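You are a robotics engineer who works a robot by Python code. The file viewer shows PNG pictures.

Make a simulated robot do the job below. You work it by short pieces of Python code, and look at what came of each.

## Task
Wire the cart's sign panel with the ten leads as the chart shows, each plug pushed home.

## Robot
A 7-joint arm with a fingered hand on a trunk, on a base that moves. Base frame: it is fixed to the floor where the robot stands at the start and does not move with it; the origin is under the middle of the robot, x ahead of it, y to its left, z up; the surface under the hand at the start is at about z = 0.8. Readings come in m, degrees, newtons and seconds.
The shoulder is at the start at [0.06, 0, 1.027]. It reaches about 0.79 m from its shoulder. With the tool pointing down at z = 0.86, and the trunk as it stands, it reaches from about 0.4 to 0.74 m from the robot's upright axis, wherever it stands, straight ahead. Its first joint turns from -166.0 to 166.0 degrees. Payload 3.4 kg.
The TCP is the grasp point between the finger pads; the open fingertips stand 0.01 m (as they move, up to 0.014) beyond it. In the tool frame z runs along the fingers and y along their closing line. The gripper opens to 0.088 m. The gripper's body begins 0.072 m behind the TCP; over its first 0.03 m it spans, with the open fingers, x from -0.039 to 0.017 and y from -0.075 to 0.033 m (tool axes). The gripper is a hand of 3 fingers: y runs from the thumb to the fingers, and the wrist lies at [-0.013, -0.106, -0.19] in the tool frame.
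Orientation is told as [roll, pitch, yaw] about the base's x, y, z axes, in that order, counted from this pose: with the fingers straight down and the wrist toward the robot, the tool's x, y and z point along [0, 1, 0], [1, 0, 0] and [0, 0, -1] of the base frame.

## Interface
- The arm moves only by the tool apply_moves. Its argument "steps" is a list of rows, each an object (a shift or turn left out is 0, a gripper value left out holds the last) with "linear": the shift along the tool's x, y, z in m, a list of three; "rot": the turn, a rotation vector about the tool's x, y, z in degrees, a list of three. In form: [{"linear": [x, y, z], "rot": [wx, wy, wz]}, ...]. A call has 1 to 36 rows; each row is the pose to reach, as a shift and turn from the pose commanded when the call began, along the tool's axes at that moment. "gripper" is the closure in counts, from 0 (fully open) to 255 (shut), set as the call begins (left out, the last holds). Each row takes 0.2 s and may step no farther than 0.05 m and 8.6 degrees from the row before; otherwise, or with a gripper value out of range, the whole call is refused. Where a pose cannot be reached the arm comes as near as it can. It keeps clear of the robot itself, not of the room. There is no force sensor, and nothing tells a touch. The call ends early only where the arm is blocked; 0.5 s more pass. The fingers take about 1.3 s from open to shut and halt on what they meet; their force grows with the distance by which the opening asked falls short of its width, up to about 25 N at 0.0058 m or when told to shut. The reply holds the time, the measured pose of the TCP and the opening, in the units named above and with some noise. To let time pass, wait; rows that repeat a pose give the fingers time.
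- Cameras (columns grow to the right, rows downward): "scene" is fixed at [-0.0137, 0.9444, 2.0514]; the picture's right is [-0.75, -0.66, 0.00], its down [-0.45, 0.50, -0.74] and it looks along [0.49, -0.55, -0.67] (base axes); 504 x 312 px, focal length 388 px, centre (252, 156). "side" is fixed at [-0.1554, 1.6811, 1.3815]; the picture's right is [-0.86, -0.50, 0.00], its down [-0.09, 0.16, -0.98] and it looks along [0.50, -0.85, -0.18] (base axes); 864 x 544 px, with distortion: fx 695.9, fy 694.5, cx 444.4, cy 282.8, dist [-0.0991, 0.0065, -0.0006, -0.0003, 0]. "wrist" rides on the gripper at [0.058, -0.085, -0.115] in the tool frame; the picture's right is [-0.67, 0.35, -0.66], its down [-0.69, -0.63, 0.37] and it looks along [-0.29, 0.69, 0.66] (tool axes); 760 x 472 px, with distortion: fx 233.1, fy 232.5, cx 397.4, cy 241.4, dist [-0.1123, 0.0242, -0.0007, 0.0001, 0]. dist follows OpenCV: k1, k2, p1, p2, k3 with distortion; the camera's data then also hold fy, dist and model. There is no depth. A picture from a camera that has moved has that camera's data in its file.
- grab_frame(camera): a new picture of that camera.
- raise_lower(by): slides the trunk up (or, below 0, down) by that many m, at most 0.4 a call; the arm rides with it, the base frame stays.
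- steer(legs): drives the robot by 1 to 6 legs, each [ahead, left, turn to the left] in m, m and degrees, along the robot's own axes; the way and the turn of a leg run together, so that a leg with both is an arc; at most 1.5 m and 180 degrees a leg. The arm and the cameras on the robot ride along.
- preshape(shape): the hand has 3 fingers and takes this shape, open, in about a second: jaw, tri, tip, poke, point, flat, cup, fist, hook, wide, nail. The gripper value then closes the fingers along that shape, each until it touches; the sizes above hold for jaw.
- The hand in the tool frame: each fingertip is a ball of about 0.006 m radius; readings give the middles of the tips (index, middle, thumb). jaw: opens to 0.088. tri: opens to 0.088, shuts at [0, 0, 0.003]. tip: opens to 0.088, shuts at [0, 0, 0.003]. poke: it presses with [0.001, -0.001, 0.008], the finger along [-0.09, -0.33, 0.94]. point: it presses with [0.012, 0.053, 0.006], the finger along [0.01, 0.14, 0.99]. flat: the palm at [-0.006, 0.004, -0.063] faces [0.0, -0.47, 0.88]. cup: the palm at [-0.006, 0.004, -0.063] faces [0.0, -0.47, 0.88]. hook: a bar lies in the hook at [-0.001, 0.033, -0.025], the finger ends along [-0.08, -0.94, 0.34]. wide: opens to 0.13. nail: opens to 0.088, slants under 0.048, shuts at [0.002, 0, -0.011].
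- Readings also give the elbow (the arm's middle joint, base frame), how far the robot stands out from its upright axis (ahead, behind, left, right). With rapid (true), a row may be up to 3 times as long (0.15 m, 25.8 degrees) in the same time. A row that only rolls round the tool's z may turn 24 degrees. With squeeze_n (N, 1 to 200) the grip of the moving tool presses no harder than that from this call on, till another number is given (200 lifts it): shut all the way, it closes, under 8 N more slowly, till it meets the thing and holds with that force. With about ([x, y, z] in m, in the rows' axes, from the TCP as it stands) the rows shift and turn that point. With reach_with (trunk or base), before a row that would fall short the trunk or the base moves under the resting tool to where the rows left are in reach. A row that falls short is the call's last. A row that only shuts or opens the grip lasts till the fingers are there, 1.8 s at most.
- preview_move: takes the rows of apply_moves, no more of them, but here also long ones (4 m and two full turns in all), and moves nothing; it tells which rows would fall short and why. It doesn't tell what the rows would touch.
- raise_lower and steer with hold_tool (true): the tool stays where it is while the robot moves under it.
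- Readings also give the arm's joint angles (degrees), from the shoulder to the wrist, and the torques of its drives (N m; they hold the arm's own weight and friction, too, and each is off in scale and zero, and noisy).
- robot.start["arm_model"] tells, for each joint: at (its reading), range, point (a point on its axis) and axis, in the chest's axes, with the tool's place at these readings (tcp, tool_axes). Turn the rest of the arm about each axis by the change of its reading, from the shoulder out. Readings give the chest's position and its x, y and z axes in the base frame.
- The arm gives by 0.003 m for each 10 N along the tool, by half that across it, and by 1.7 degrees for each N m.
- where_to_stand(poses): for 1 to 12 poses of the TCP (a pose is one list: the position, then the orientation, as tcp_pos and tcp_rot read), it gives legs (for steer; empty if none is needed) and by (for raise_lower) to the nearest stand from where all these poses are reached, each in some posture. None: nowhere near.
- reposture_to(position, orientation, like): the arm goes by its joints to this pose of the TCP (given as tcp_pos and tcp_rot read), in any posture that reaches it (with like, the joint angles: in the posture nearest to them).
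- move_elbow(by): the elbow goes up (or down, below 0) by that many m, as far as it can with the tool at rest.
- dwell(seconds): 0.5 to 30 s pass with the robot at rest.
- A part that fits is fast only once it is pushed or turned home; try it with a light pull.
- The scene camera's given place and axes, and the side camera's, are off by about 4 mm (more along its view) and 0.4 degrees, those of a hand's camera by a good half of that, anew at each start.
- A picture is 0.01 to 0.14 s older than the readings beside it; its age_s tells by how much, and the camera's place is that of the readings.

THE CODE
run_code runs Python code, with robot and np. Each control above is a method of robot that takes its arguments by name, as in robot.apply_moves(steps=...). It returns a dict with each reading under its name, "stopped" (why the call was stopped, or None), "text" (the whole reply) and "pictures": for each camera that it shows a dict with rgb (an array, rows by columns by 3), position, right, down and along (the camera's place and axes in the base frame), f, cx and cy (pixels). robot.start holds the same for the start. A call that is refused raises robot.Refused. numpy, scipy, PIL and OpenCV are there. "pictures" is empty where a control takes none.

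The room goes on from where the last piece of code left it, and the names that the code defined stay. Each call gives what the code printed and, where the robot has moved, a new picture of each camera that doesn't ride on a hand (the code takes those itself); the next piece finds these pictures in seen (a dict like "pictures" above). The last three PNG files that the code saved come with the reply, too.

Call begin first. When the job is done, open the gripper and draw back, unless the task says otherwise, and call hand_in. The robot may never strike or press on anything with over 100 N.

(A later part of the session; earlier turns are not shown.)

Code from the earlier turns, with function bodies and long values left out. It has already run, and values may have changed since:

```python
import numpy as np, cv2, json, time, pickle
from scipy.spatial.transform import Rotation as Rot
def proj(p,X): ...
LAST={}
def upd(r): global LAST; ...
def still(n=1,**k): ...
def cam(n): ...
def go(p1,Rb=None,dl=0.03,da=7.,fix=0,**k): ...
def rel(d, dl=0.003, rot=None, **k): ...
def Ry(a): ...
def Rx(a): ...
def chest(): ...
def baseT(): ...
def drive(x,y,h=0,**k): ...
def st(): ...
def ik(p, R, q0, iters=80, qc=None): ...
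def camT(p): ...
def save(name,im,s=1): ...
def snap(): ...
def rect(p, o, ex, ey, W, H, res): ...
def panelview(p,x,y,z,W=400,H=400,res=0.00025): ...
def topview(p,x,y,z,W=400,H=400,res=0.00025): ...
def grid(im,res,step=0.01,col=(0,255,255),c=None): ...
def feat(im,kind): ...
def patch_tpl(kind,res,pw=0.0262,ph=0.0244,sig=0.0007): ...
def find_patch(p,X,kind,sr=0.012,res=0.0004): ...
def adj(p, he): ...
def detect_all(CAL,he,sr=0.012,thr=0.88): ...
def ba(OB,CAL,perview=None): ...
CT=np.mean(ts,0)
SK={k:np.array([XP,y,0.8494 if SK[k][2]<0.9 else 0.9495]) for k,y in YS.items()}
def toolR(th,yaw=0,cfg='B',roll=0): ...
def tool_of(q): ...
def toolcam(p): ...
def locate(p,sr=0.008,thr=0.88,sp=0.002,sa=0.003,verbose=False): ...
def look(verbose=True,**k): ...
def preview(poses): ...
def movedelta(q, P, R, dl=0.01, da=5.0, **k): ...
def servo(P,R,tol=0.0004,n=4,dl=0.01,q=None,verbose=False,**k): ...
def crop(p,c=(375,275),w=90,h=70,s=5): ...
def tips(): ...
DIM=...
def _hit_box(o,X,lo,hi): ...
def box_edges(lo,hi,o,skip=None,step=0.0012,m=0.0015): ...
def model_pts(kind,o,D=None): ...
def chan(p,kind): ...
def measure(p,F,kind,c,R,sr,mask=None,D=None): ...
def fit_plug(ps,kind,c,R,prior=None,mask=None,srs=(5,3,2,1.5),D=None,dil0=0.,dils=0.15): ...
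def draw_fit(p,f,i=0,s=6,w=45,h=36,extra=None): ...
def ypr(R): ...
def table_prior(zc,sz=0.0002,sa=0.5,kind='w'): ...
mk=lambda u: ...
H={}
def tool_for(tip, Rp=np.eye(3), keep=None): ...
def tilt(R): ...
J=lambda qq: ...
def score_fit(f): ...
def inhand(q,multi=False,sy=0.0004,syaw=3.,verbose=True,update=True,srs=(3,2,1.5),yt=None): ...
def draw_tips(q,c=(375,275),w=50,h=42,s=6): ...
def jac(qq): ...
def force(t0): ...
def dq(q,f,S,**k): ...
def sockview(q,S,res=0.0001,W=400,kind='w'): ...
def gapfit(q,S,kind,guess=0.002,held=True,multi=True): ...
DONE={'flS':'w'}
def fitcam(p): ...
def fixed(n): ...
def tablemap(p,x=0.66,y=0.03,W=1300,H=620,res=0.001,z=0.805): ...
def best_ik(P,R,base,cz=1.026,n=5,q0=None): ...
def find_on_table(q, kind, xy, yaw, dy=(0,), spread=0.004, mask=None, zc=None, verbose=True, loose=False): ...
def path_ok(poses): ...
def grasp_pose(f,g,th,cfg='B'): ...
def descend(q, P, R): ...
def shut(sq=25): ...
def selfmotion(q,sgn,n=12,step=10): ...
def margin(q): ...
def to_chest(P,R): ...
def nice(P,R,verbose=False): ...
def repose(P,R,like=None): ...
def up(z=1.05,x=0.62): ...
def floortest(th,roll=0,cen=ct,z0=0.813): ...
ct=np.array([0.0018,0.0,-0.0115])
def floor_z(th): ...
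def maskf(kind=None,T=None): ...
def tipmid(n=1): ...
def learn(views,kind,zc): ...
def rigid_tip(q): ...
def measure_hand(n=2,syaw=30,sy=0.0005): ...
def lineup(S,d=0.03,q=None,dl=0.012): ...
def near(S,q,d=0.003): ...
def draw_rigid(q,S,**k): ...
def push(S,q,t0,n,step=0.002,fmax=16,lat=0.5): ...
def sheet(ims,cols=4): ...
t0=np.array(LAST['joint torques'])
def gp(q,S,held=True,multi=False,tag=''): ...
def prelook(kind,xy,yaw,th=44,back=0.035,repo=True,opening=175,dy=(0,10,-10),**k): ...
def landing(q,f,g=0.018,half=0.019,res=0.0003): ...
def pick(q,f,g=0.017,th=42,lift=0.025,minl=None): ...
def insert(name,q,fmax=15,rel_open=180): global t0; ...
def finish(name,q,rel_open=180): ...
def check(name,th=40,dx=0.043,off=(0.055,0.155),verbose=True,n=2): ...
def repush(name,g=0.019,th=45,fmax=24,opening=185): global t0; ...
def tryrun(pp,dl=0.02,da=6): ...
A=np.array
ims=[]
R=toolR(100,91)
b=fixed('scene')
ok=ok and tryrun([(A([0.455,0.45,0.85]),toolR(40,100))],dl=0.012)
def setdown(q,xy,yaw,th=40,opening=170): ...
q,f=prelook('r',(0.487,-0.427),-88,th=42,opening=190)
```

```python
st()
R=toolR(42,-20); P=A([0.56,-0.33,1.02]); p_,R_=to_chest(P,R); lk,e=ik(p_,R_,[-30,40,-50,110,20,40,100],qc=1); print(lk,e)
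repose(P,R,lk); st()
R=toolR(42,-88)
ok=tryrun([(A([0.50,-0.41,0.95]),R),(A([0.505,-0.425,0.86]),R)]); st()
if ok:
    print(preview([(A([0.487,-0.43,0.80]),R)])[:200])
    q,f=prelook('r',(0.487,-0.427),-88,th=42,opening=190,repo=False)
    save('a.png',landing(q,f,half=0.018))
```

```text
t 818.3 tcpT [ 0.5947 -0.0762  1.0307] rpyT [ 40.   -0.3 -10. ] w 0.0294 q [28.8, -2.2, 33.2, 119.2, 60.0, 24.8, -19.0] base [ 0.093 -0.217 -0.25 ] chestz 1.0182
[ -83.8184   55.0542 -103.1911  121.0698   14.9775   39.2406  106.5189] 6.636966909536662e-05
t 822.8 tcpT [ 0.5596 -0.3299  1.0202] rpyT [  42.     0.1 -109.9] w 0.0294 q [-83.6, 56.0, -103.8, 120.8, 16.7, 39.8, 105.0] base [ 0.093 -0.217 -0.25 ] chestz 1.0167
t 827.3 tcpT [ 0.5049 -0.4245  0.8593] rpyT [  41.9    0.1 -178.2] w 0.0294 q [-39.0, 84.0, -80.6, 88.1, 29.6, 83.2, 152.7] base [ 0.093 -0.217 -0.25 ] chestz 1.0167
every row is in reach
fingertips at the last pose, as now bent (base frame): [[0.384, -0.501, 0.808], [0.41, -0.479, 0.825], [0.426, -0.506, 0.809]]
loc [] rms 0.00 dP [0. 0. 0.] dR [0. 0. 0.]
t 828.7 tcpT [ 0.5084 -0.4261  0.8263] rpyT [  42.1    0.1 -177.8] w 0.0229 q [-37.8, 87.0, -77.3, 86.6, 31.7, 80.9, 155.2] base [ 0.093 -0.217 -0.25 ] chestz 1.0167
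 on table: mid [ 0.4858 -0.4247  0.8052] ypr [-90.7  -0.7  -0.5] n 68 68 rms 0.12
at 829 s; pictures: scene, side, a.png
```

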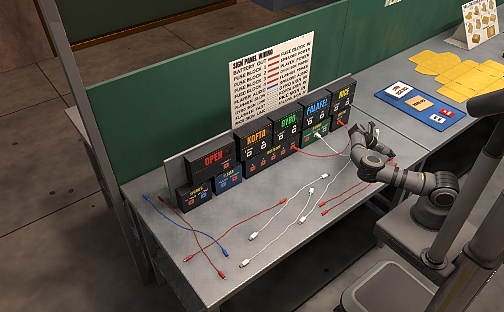

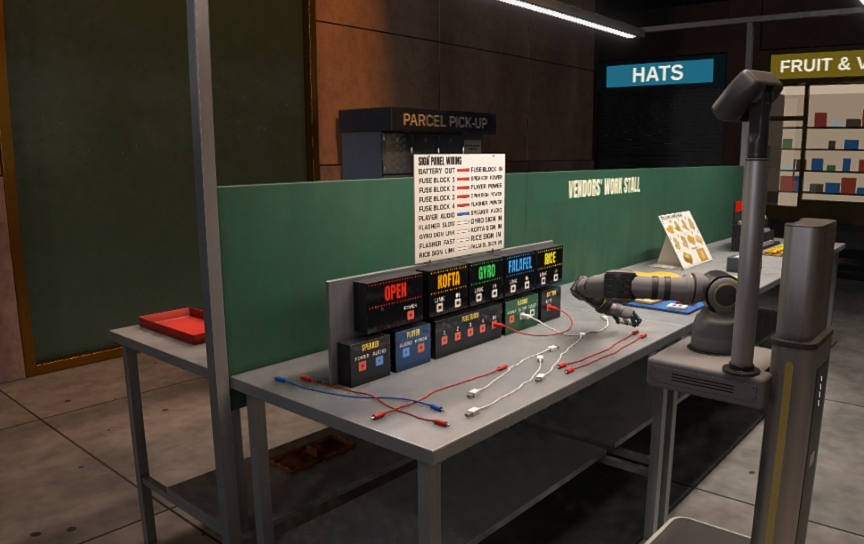

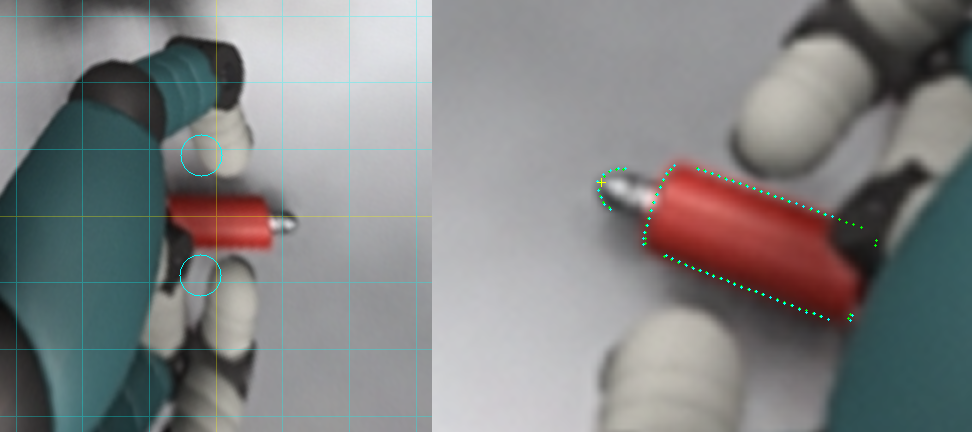

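```python
lib21=r'''
def refit(q):
    k=H['kind']; g=H['g']; c0=H['c']-H['R'][:,0]*g; R0_=H['R']; tl=DIM[k]['tl']
    def pr(c,R): return np.r_[((c-R[:,0]*g)-c0)/0.0006,Rot.from_matrix(R0_.T@R).as_rotvec(degrees=True)/1.5]
    f=fit_plug(toolcam(q),k,H['c'],H['R'],prior=pr,mask=maskf(k),dils=0.15,srs=(3,2,1.5))
    ta=H['c']+H['R'][:,0]*tl; d=f['c']+f['R'][:,0]*tl-ta; v=(ta-CT)/np.linalg.norm(ta-CT); ax=H['R'][:,0]; e=np.cross(v,ax); e/=np.linalg.norm(e)
    s_=d@e
    if f['inl']>25 and abs(s_)<0.003:
        dR=Rot.from_rotvec(np.cross(ax,e)*s_/(g+tl)*0.8).as_matrix(); H['R']=dR@H['R']; H['c']=ta+e*s_-H['R'][:,0]*tl
    print(' refit: side shift %.2f mm, along sight %.2f'%(s_*1000,d@v*1000),f['inl'])
def near(S,q,d=0.003):
    P,R=tool_for(S-[0.009,0,0]); q=servo(P,R,q=q,n=1,dl=0.005); refit(q)
    P,_=tool_for(S-[d,0,0]); P=S-[d,0,0]-R@(H['c']+H['R'][:,0]*DIM[H['kind']]['tl']); q=servo(P,R,q=q,n=5,tol=0.00045,dl=0.003)
    print(' near',((rigid_tip(q)-S)*1000).round(1),q['nob'])
    return q
def finish(name,q,rel_open=180,pull=True):
    S=SK[name]; k=H['kind']
    rel([-0.006,0,0],0.001)
    if pull:
        for i in range(7):
            rel([-0.0013,0,0],0.001); still(1); F=force(t0)
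            if F[0]<-3: break
        q=look(False); f=gapfit(q,S,k,0.0005,multi=False); print(' pull',F.round(1),'gap %.2f'%(f['gap']*1000),f['inl'],end=';')
        rel([0.005,0,0],0.001)
        for i in range(8):
            rel([0.0015,0,0],0.001); still(1); F=force(t0)
            if F[0]>13: break
        q=look(False); f=gapfit(q,S,k,0.0005,multi=False); print(' push',F.round(1),'gap %.2f'%(f['gap']*1000),f['inl'],end=';')
        rel([-0.003,0,0],0.001)
    for i in range(8):
        still(1); F=force(t0)
        if F[0]<3: break
        rel([-0.0012,0,0],0.001)
    still(1,gripper=rel_open); rel([-0.012,0,0.018],0.005); q=look(False); f=gapfit(q,S,k,0.0005); print(' released: gap %.2f'%(f['gap']*1000),ypr(f['R']),f['n'],f['inl'],len(q['nob']))
    DONE[name]=k; rel([-0.03,0,0.045],0.012)
    return q,draw_fit(q,f,s=5,w=42,h=32)
GAPOK={'r':0.0012,'w':0.0015,'b':0.0012}
def tryrun(pp,dl=0.02,da=6):
    t=preview(pp)
    if not t.startswith('every'): print(t[:330]); return False
    for P,R in pp:
        r=go(P,R,dl=dl,da=da)
        if r.get('stopped'): return False
    return True
A=np.array
'''
open('lib21.py','w').write(lib21); exec(lib21)
q,f,ims=pick(q,f,g=0.019,th=42)
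ok=tryrun([(A([0.54,-0.39,0.90]),toolR(42,-60)),(A([0.60,-0.34,0.91]),toolR(42,-25))],dl=0.015); st()
if ok:
    drive(0.11,-0.12)
    ok=tryrun([(A([0.68,-0.24,0.90]),toolR(42,0))],dl=0.015)
    drive(0.11,-0.05); st()
if ok:
    q,f=measure_hand(1); q,f=lineup(SK['flP'],0.03,q); st(); ims.append(draw_fit(f['p'],f,s=5,w=42,h=32))
save('a.png',sheet(ims))
```

```text
at grasp, off by [-0.   1.4  0.8] 0
 on table: mid [ 0.4897 -0.428   0.8056] ypr [-88.9  -0.1   0. ] n 63 63 rms 0.13
 plug tip [ 0.4893 -0.4515  0.8332] ypr [-88.5  -3.3  -0.1] grip [ 3.7 -1.7 -8.7] n 60 60 rms 0.11 dil -0.03
 width 0.0065 tips [  3.2   8.4 -10.1   1.9 -12.3 -12.6] pinch in plug frame [-21.6   0.4   1.4]
t 844.1 tcpT [ 0.5976 -0.3402  0.9124] rpyT [  42.    -0.3 -114.8] w 0.0065 q [-67.7, 67.2, -83.2, 114.5, 25.4, 34.4, 115.7] base [ 0.093 -0.217 -0.25 ] chestz 1.0168
t 848.7 tcpT [ 0.677  -0.1748  0.9001] rpyT [ 42.1   0.3 -89.9] w 0.0065 q [-53.4, 50.4, -68.9, 113.2, 22.1, 7.6, 93.8] base [ 0.107 -0.053 -0.15 ] chestz 1.0173
 plug tip [ 0.705  -0.1738  0.9129] ypr [ 0.1 -5.3  0.2] grip [ 3.6 -2.2 -9.2] n 55 50 rms 0.24 dil -0.07
 plug tip [ 0.7704 -0.1799  0.85  ] ypr [-6.4 -1.3  0.9] grip [ 2.7 -2.1 -9.6] n 60 60 rms 0.11 dil -0.19
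 tilt 32.6 rpy [ 32.6   0.  -89.4] tips [ 0.0048  0.0068 -0.0105  0.0032 -0.0125 -0.0106]
t 852.2 tcpT [ 0.7415 -0.1794  0.8393] rpyT [ 36.9   0.  -89.8] w 0.0065 q [-39.0, 65.3, -60.2, 90.4, 24.6, 17.0, 96.5] base [ 0.107 -0.053 -0.15 ] chestz 1.0173
at 852 s; pictures: scene, side, a.png
```

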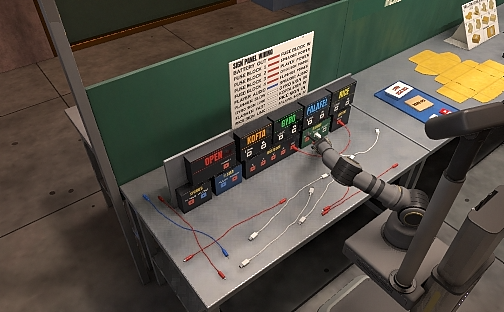

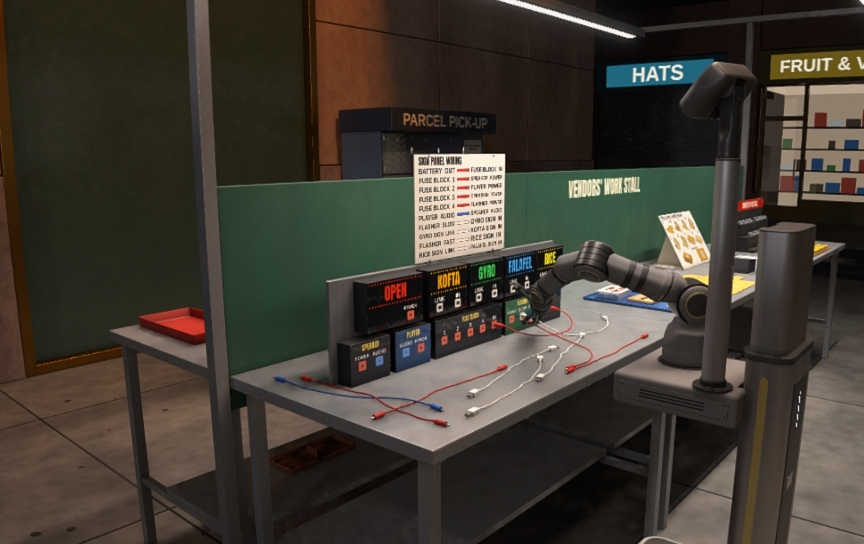

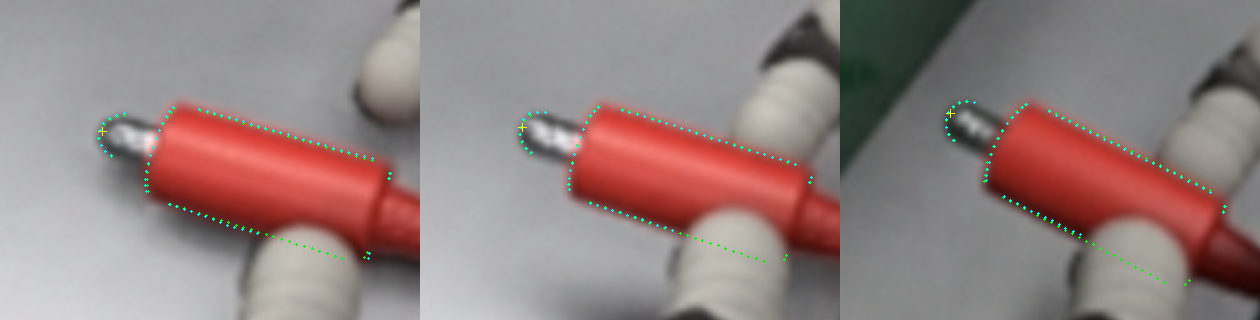

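```python
ims=[]
for i in range(4):
    q=look(False); f=inhand(q,sy=0.0005,syaw=30,update=False); ims.append(draw_fit(f['p'],f,s=5,w=42,h=32))
    print('    ',[ (e[5],round(float((e[1]-proj(f['p'],f['c']+f['R']@e[0]))@e[2]),1)) for e in f['ms'][0] if e[5][:4]=='rear'], np.degrees(np.sqrt(np.diag(f['cov']))[4:6]).round(1))
save('a.png',sheet(ims)); print(tips())
```

```text
plug tip [ 0.7704 -0.1813  0.8505] ypr [-8.3 -1.   0.4] grip [  3.2  -1.7 -10. ] n 59 57 rms 0.13 dil -0.24
     [('rear11n', -0.2), ('rear12n', -0.3)] [1.  0.7]
 plug tip [ 0.7708 -0.1793  0.8523] ypr [-5.1 -3.2  0.5] grip [  3.8  -2.  -10.4] n 60 58 rms 0.13 dil -0.23
     [('rear11n', -0.1), ('rear12n', -0.1)] [1.  0.7]
 plug tip [ 0.7709 -0.1786  0.8525] ypr [-3.8 -3.2  0.5] grip [  3.9  -2.  -10.4] n 58 56 rms 0.15 dil -0.27
     [('rear11n', 0.0), ('rear12n', -0.1)] [1.1 0.8]
 plug tip [ 0.7709 -0.1785  0.8526] ypr [-3.8 -3.4  0.5] grip [  4.   -2.  -10.5] n 59 58 rms 0.15 dil -0.28
     [('rear11n', 0.0), ('rear12n', 0.0)] [1.1 0.7]
[[ 0.0038  0.0073 -0.0098]
 [-0.007  -0.0018 -0.05  ]
 [ 0.0044 -0.0126 -0.0115]]
at 854 s; pictures: scene, side, a.png
```

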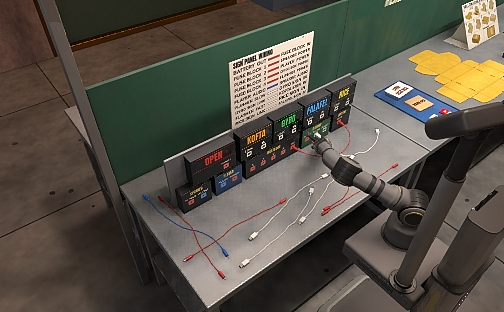

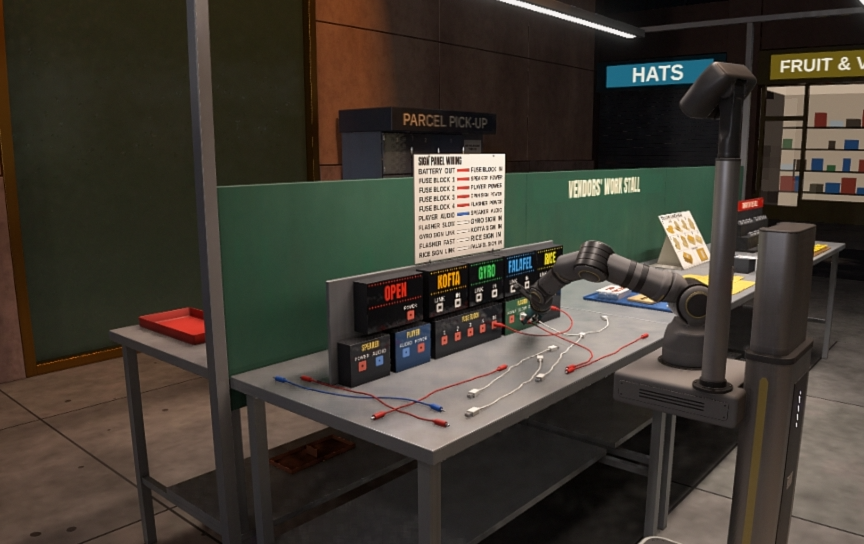

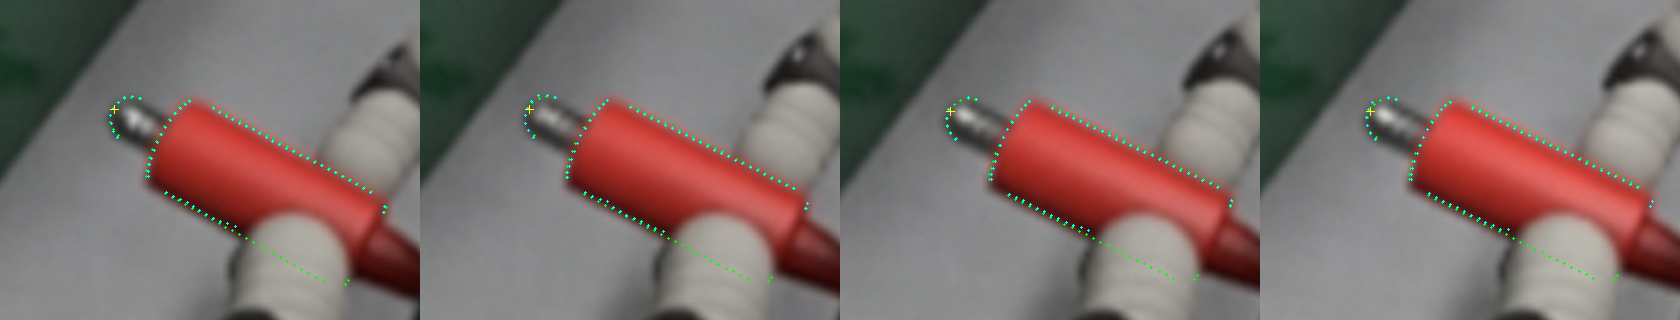

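```python
for sq in [25,14]:
    still(4,gripper=255,squeeze_n=sq)
    for i in range(4):
        q=look(False); print(sq,LAST['t'],end=''); f=inhand(q,sy=0.0005,syaw=30,update=False)
print(tips()[[0,2]].ravel())
im=cam('side')['rgb']; save('b.png',im[250:370,480:620],5)
```

```text
25 855.2 plug tip [ 0.7701 -0.1789  0.8502] ypr [-4.3 -1.5  0.6] grip [ 2.5 -1.9 -9.9] n 59 59 rms 0.12 dil -0.24
25 855.5 plug tip [ 0.7701 -0.179   0.8502] ypr [-4.5 -1.3  0.6] grip [ 2.5 -1.9 -9.9] n 59 59 rms 0.12 dil -0.23
25 855.8 plug tip [ 0.7702 -0.179   0.8501] ypr [-4.4 -1.3  0.6] grip [ 2.5 -1.9 -9.9] n 59 59 rms 0.12 dil -0.24
25 856.1 plug tip [ 0.7701 -0.179   0.8501] ypr [-4.4 -1.2  0.6] grip [ 2.5 -1.9 -9.9] n 59 59 rms 0.12 dil -0.24
14 857.6 plug tip [ 0.7699 -0.1768  0.8496] ypr [-0.9 -1.4  0.5] grip [ 1.9 -2.2 -9.7] n 59 59 rms 0.16 dil -0.22
14 857.9 plug tip [ 0.7698 -0.1768  0.8497] ypr [-0.9 -1.4  0.5] grip [ 1.9 -2.2 -9.7] n 59 59 rms 0.15 dil -0.20
14 858.4 plug tip [ 0.7699 -0.1769  0.8496] ypr [-1.  -1.3  0.5] grip [ 1.9 -2.2 -9.7] n 59 59 rms 0.15 dil -0.21
14 858.7 plug tip [ 0.7698 -0.1767  0.8492] ypr [-0.8 -0.6  0.5] grip [ 1.8 -2.2 -9.7] n 58 58 rms 0.15 dil -0.22
[ 0.0041  0.0079 -0.0099  0.0033 -0.0128 -0.0106]
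at 859 s; pictures: scene, side, b.png
```

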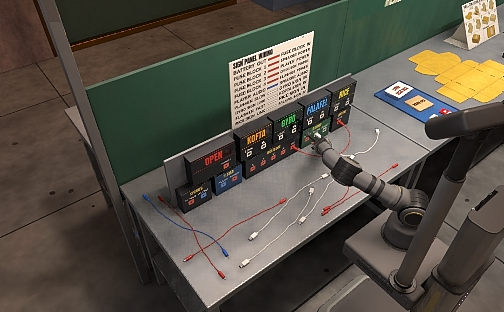

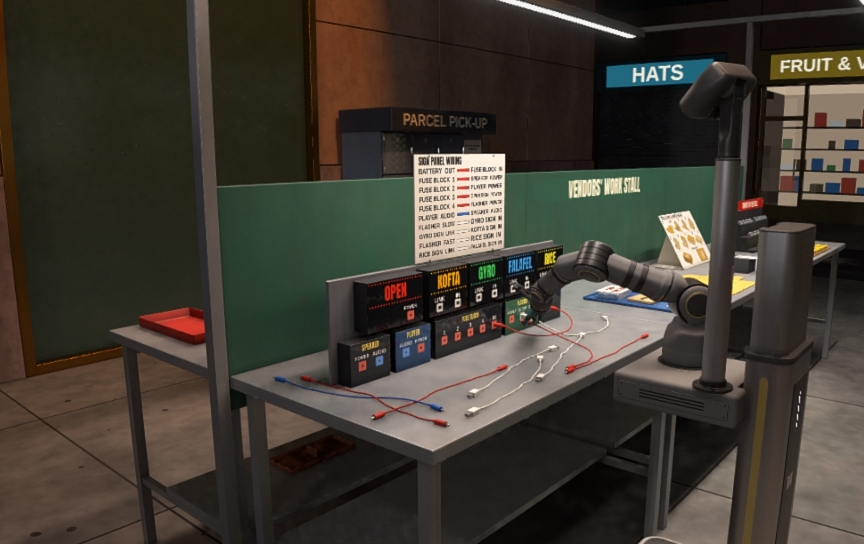

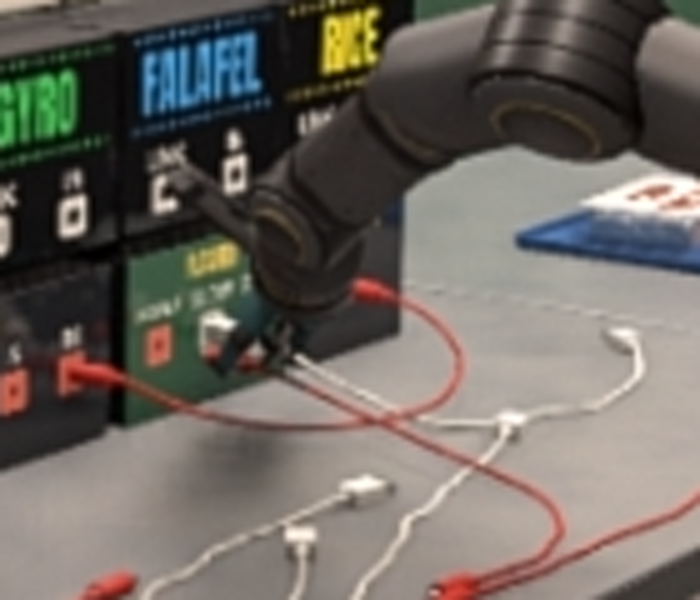

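```python
src=open('lib17.py').read().replace('squeeze_n=25','squeeze_n=17').replace('REFS=[]\n','')
open('lib17.py','w').write(src); exec(src)
q,f=measure_hand(2)
ok,q,ims=insert('flP',q); print(ok); st()
save('a.png',sheet(ims))
```

```text
plug tip [ 0.7698 -0.177   0.8488] ypr [-1.2 -0.   0.5] grip [ 1.8 -2.1 -9.7] n 58 58 rms 0.14 dil -0.23
 refit: side shift 0.02 mm, along sight 0.27 50
 near [-3.1  0.1 -0.4] ['flP', 'faL', 'faI']
 depth:force -0.8:2 0.4:3 2.4:4 3.2:6 4.4:7 5.4:10 7.9:9 10.1:10 11.4:9 13.1:11 15.1:12 lat [-0.2  0. ] [12.1  0.6  0.1]
 gap -0.05 [1.4 0.6 0. ] 39 37
 pull [-5.2  0.5 -0.3] gap 0.40 37; push [ 9.7 -1.1 -1. ] gap -1.73 27; released: gap -2.86 [-3.  -3.2  0.1] 43 42 2
True
t 901.9 tcpT [ 0.7553 -0.1775  0.9025] rpyT [ 36.4   0.1 -89. ] w 0.0257 q [-38.6, 58.8, -63.3, 86.6, 21.9, 24.2, 92.5] base [ 0.107 -0.053 -0.15 ] chestz 1.0169
at 902 s; pictures: scene, side, a.png
```

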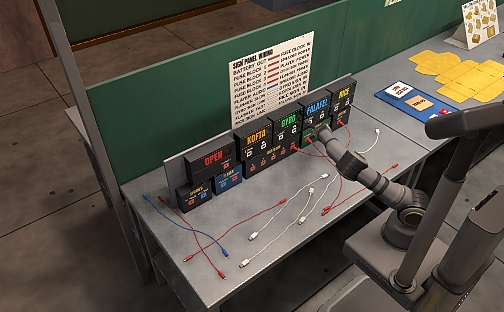

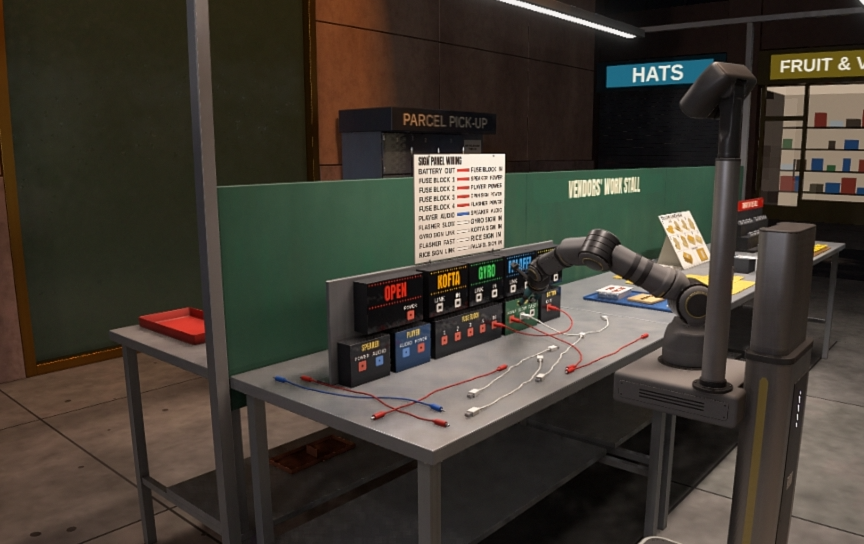

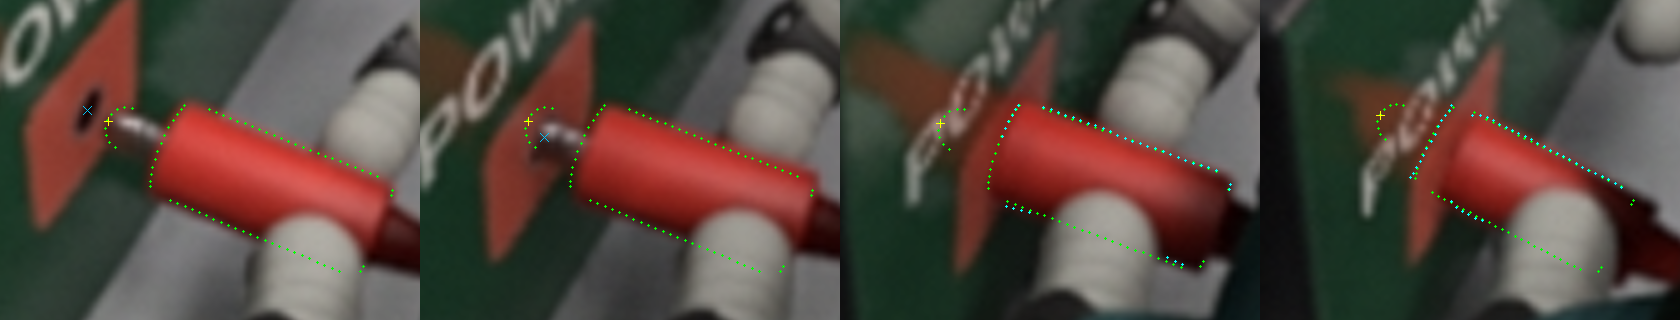

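```python
src=open('lib10.py').read()
src=src.replace("if best is None or f['inl']>best['inl']: best=f\n    best['gap']","if f['c'][0]>XP+0.001: f['inl']=f['inl']//3\n        if best is None or f['inl']>best['inl']: best=f\n    best['gap']")
open('lib10.py','w').write(src); exec(src)
src=open('lib18.py').read(); src=src[:src.index('def finish')]
src=src.replace("GAPOK={'r':0.0005,'w':0.001,'b':0.0006}\n","")
src=src.replace("if len(ims)==1 and d[0]>0.003: ims.append(draw_rigid(q,S,**kw))","if len(ims)==1 and d[0]>0.003: ims.append(draw_rigid(q,S,**kw)); still(1,gripper=255,squeeze_n=25)")
open('lib18.py','w').write(src); exec(src)
src=open('lib19.py').read().replace("off=(0.055,0.155)","off=(0.02,0.155)").replace("gs.append(round(f['gap']*1000,2))","gs.append(float(round(f['gap']*1000,2)))"); open('lib19.py','w').write(src); exec(src)
im=check('flP')
go([0.64,-0.15,1.0],toolR(30,40)); go([0.58,-0.1,1.02],toolR(15,70)); q=look()
save('a.png',np.hstack([np.vstack([im,np.zeros((80,240,3),np.uint8)]),tablemap(q,x=0.6,y=-0.05,W=760,H=480)]))
save('b.png',tablemap(fixed('scene'),x=0.62,y=0.05,H=480))
```

```text
flP gap [0.68, 0.65] [-0.4 -4.3  0. ] 63 61 ['faL', 'faI', 'rL']
loc ['f1', 'f2', 'f3', 'f4', 'kL', 'kI', 'gL', 'gI', 'faL'] rms 0.04 dP [-0.6 -0.1  1. ] dR [-0.02 -0.01 -0.01]
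at 910 s; pictures: scene, side, a.png, b.png
```

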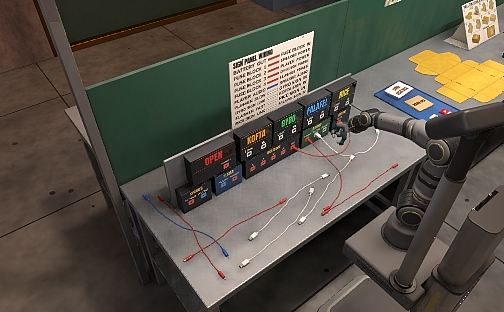

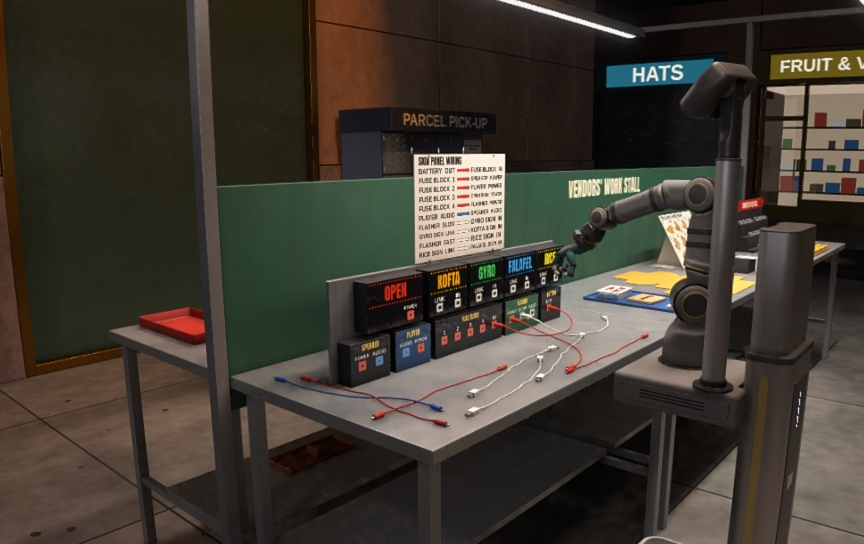

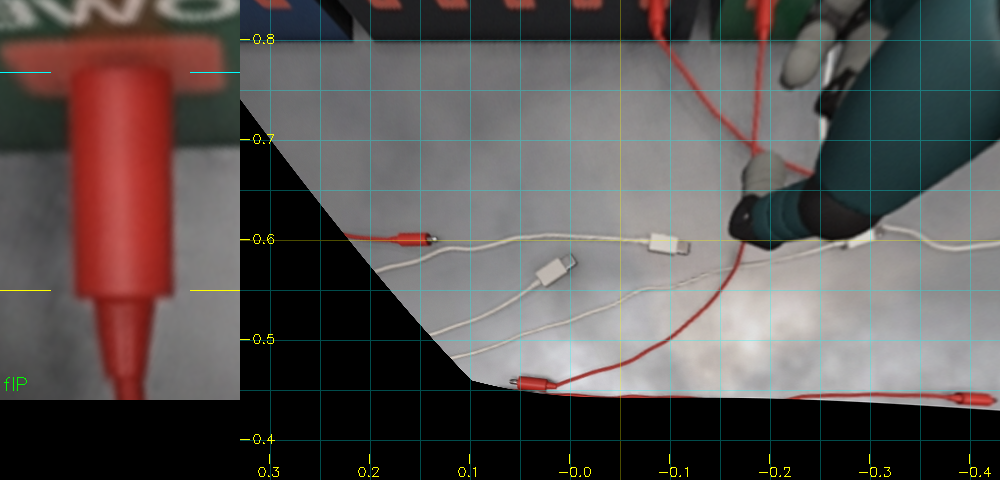

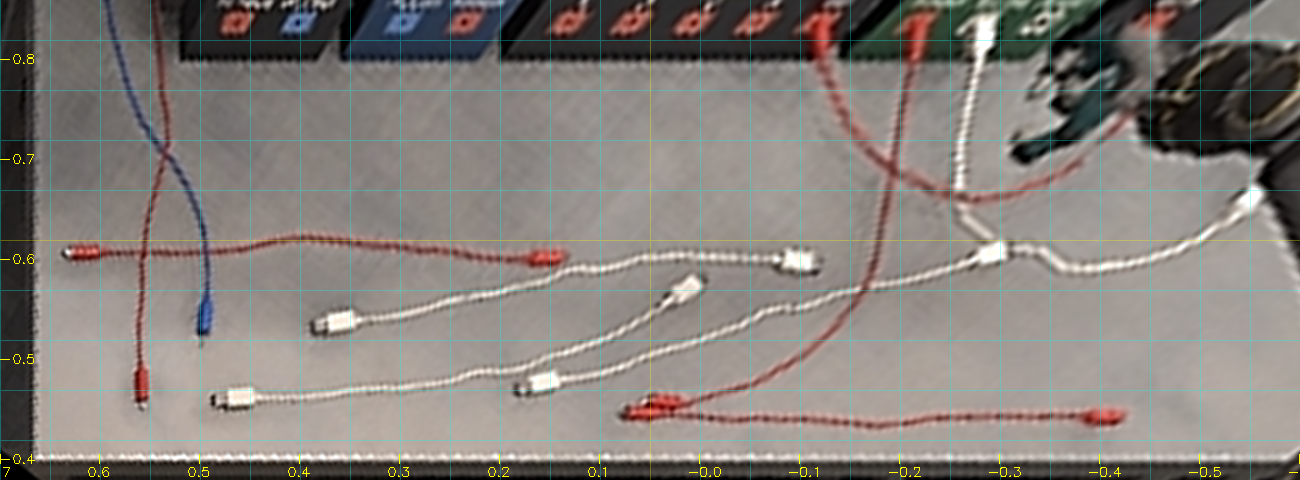

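```python
def sweep(p0,p1,yaw=90,th=15,z=0.8074):
    R=toolR(th,yaw); go(A([p0[0],p0[1],0.85])-R@ct,R,gripper=245,squeeze_n=5)
    q=look(False); q=servo(A([p0[0],p0[1],0.822])-R@ct,R,q=q,n=2,tol=0.001)
    movedelta(q,A([p0[0],p0[1],z])-R@ct,R,dl=0.003)
    d=A([p1[0]-p0[0],p1[1]-p0[1],0]); n=int(np.ceil(np.linalg.norm(d)/0.1))
    for i in range(n): rel(d/n,0.004)
    rel(-d/np.linalg.norm(d)*0.005+[0,0,0.04],0.006)
drive(0.02,-0.03)
repose([0.52,-0.08,0.99],toolR(15,90)); st()
print(preview([(A([0.52,-0.08,0.80]),toolR(15,90)),(A([0.505,-0.19,0.80]),toolR(15,90))])[:150])
sweep((0.521,-0.082),(0.505,-0.185))
go([0.50,-0.15,0.93],toolR(30,90)); q=look()
save('a.png',tablemap(q,x=0.55,y=-0.08,W=600,H=400,res=0.0007))
```

```text
t 913.4 tcpT [ 0.5202 -0.0807  0.9899] rpyT [15.1  0.2 -0.2] w 0.0257 q [8.9, 5.4, -10.3, 110.2, 40.0, 38.6, -39.4] base [ 0.018 -0.034  0.35 ] chestz 1.0166
every row is in reach
fingertips at the last pose, as now bent (base frame): [[0.483, -0.281, 0.811], [0.458, -0.294, 0.836], [0.445, -0.274, 0.812]]
loc ['f3', 'f4', 'kI', 'gL', 'gI', 'faL', 'faI', 'rL', 'rI'] rms 0.03 dP [-0.3 -0.1  0.7] dR [-0.   -0.06  0.08]
at 930 s; pictures: scene, side, a.png
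```

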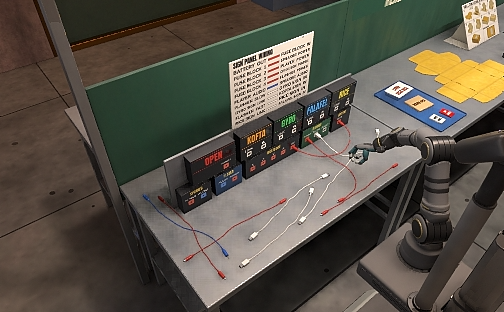

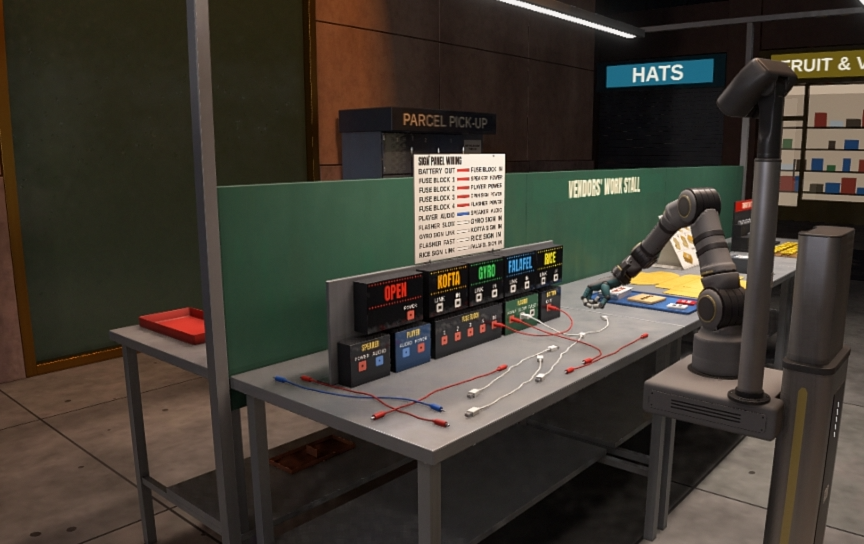

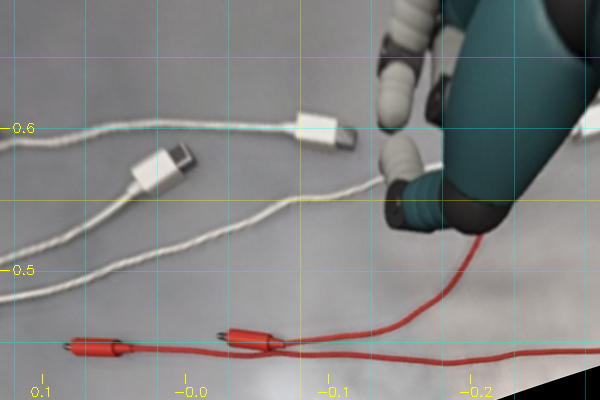

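```python
sweep((0.462,-0.185),(0.525,-0.115))
go([0.50,-0.15,0.93],toolR(30,90)); q=look()
save('a.png',tablemap(q,x=0.55,y=-0.08,W=600,H=400,res=0.0007))
```

```text
loc ['f3', 'f4', 'kI', 'gL', 'gI', 'faL', 'faI', 'rL', 'rI'] rms 0.03 dP [-1.   0.2  0.7] dR [ 0.03 -0.05  0.07]
at 945 s; pictures: scene, side, a.png
```

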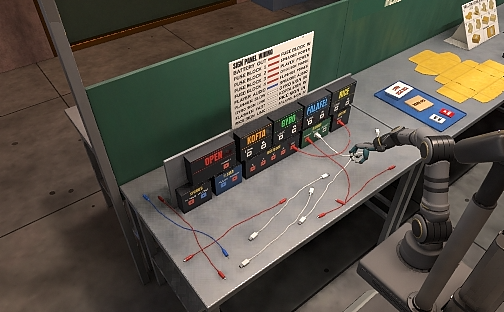

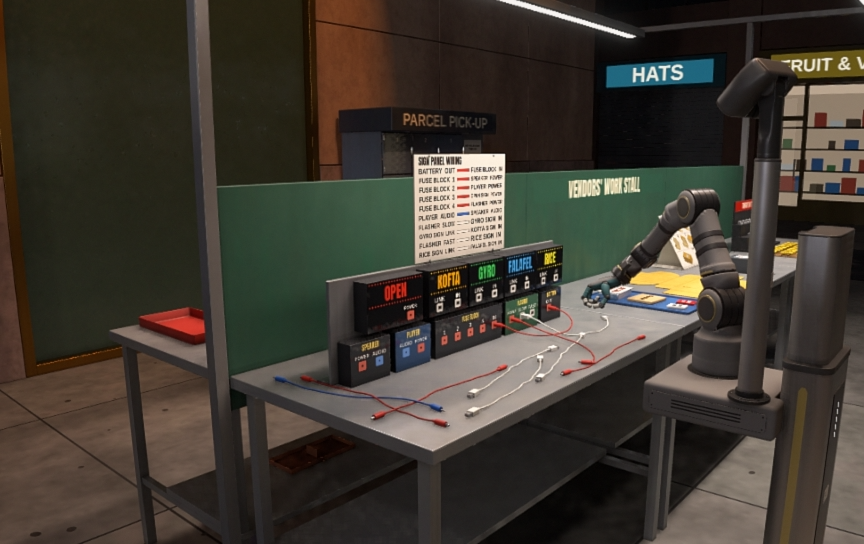

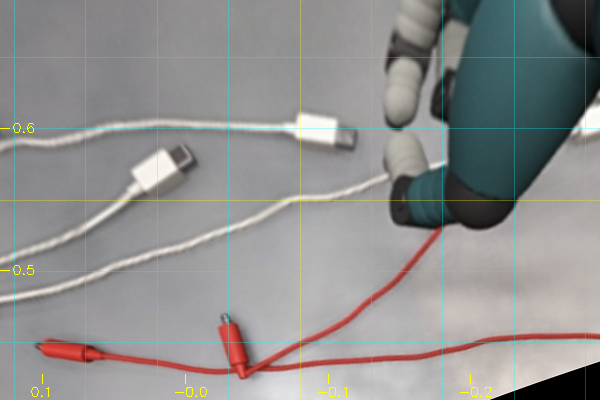

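```python
go([0.52,-0.1,1.0],toolR(30,70)); drive(-0.07,0.08)
q,f=prelook('r',(0.45,-0.033),15,th=42,opening=195)
save('a.png',landing(q,f,g=0.015,half=0.017))
```

```text
loc ['f2', 'f3', 'f4', 'gL', 'gI', 'faL'] rms 0.08 dP [-0.1  0.2 -0.2] dR [0.03 0.07 0.02]
t 954.7 tcpT [ 0.4424 -0.0146  0.825 ] rpyT [ 42.6  -0.1 -75. ] w 0.0197 q [146.5, -35.1, 139.2, 132.1, -157.9, 26.4, -106.8] base [-0.065  0.082 -0.25 ] chestz 1.0179
 on table: mid [ 0.4484 -0.0342  0.8053] ypr [17.6  0.5  0. ] n 71 69 rms 0.17
at 955 s; pictures: scene, side, a.png
```

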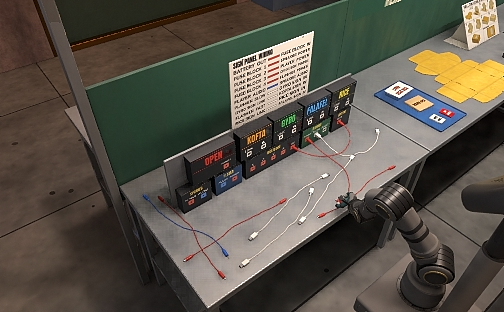

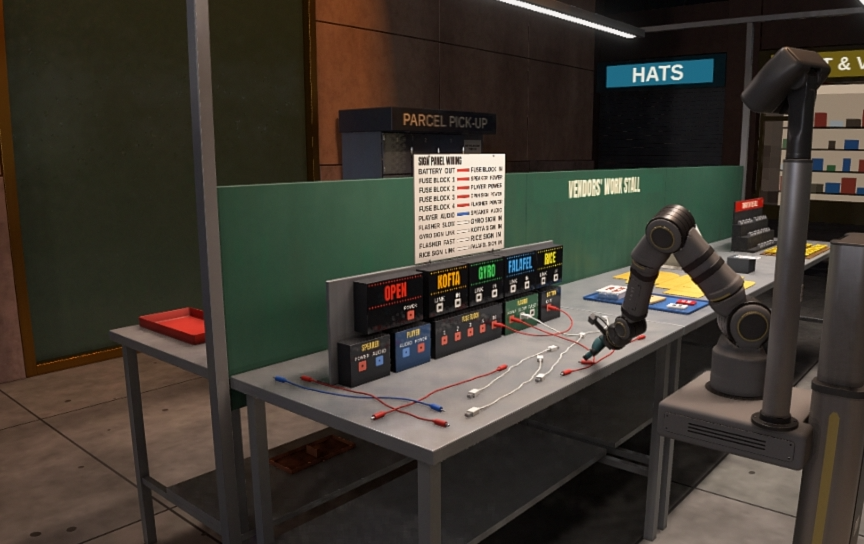

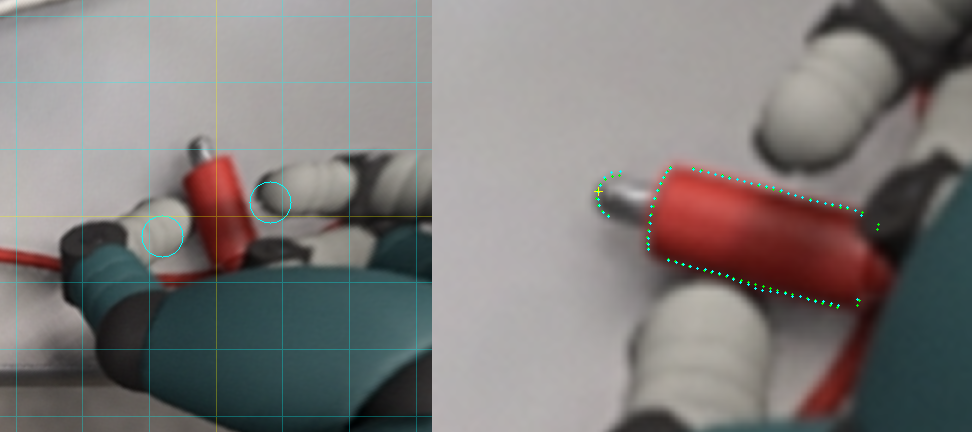

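```python
src=open('lib13.py').read().replace("-0.5*max(0,25-q[5]);","-0.5*max(0,25-q[5])-(100 if q[1]<-10 or abs(q[0])>110 else 0);"); open('lib13.py','w').write(src); exec(src)
R=toolR(42,17); go([0.45,-0.02,0.90],R); go([0.52,-0.02,1.1],R); st()
P=A([0.50,-0.02,1.05]); print(nice(P,R,True)); print(nice(A([0.448,-0.034,0.80]),R,True))
p_,R_=to_chest(P,R); lk,e=ik(p_,R_,[-20,10,-30,120,20,30,70]); print(lk,e)
try: repose(P,R,lk)
except robot.Refused as e: print(e)
st()
```

```text
t 958.1 tcpT [ 0.5203 -0.0174  1.0996] rpyT [ 41.9  -0.2 -73. ] w 0.0197 q [117.0, -35.9, 86.4, 98.0, -139.3, -32.2, -129.9] base [-0.065  0.082 -0.25 ] chestz 1.0158
[(29, array([ -7.,   3., -15., 110., -51.,  24., 120.])), (28, array([-11.,   3., -19., 110., -50.,  24., 119.])), (20, array([-68.,  19., -85., 110.,   1.,  17.,  79.]))]
[ -7.4377   3.3537 -15.0973 110.069  -50.5608  24.0189 119.5956]
[(-3, array([  16.,   33.,    5.,  129., -151.,   38., -138.])), (-16, array([-10.,  35., -21., 129.,  21., -33.,  62.])), (-16, array([-18.,  37., -29., 129.,  17., -31.,  70.]))]
[  16.052    32.718     5.1361  129.1672 -150.6984   38.0351 -137.8707]
[-34.8633   4.4184 -43.6154 110.0842 -46.275   22.6521 116.6557] 8.598241098268186e-05
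t 962.4 tcpT [ 0.5004 -0.0208  1.0514] rpyT [ 42.3  -0.1 -73.2] w 0.0197 q [-36.0, 5.0, -45.0, 110.0, -46.3, 22.3, 117.2] base [-0.065  0.082 -0.25 ] chestz 1.0181
at 962 s; pictures: scene, side
```

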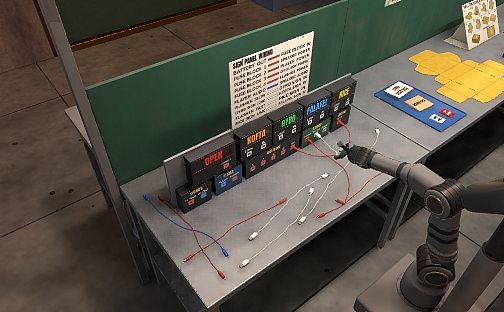

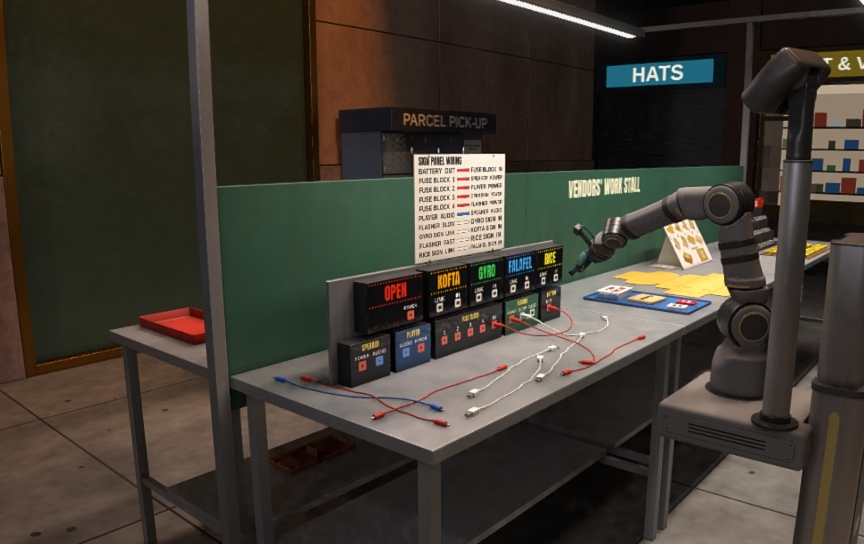

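```python
drive(-0.14,0.09)
R=toolR(42,17)
ok=tryrun([(A([0.44,-0.02,0.87]),R)]); st()
q,f=prelook('r',(0.448,-0.034),17,th=42,opening=195,repo=False)
q,f,ims=pick(q,f,g=0.015,th=42); st()
ok=tryrun([(A([0.47,-0.03,0.89]),toolR(42,0))],dl=0.015)
drive(0.0,0.10); drive(0.11,0.10); st()
q,f=measure_hand(1); q,f=lineup(SK['f4'],0.03,q); st(); ims.append(draw_fit(f['p'],f,s=5,w=42,h=32))
save('a.png',sheet(ims))
```

```text
t 966.2 tcpT [ 0.4396 -0.0193  0.8708] rpyT [ 42.1  -0.3 -72.8] w 0.0197 q [-46.8, 52.7, -65.2, 115.7, -41.6, -16.2, 147.2] base [-0.146  0.093  0.55 ] chestz 1.0171
loc ['f2', 'f3', 'f4', 'gL', 'gI', 'faL'] rms 0.14 dP [0.3 0.1 0.8] dR [-0.05  0.06  0.03]
t 967.8 tcpT [ 0.4395 -0.0142  0.8236] rpyT [ 41.8   0.2 -72.8] w 0.0197 q [-46.0, 62.7, -62.6, 114.1, -32.0, -20.0, 146.3] base [-0.146  0.093  0.55 ] chestz 1.0164
 on table: mid [ 0.4487 -0.0339  0.8052] ypr [18.   0.4  0. ] n 72 70 rms 0.17
 at grasp, off by [ 0.7 -0.5  1.9] 3
 on table: mid [ 0.4537 -0.034   0.8051] ypr [10.2 -1.4 -0.4] n 61 54 rms 0.22
 plug tip [ 0.4735 -0.0246  0.832 ] ypr [17.4 -0.7 -0.5] grip [ 3.1 -2.5 -8.1] n 58 56 rms 0.16 dil -0.24
 width 0.0059 tips [  2.7   6.6 -10.    1.9 -13.2 -10.9] pinch in plug frame [-17.2   0.8   1.3]
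t 982.1 tcpT [ 0.4557 -0.0337  0.8224] rpyT [ 42.2  -0.2 -72. ] w 0.0059 q [-40.2, 63.2, -60.8, 109.8, -32.0, -21.4, 143.6] base [-0.146  0.093  0.55 ] chestz 1.0164
t 986.7 tcpT [ 0.7197 -0.0225  0.8881] rpyT [ 42.1   0.1 -90.1] w 0.0058 q [-38.2, 46.5, -51.7, 101.5, -36.0, 13.2, 146.2] base [0.106 0.102 0.05 ] chestz 1.0166
 plug tip [ 0.7403 -0.0194  0.8977] ypr [ 0.6  0.3 -0.1] grip [ 0.9 -2.5 -9.5] n 58 56 rms 0.14 dil -0.21
 plug tip [ 0.7716 -0.021   0.8501] ypr [ 0.8 -1.7 -0.6] grip [ 1.  -2.7 -9.7] n 58 58 rms 0.12 dil -0.16
 tilt 40.4 rpy [ 40.4   0.  -91.6] tips [ 0.0027  0.0066 -0.01    0.0006 -0.0128 -0.0125]
t 989.3 tcpT [ 0.7498 -0.0246  0.8414] rpyT [ 42.4  -0.3 -90.6] w 0.0058 q [-32.9, 58.3, -48.1, 91.3, -32.1, 12.9, 148.8] base [0.106 0.102 0.05 ] chestz 1.0166
at 989 s; pictures: scene, side, a.png
```

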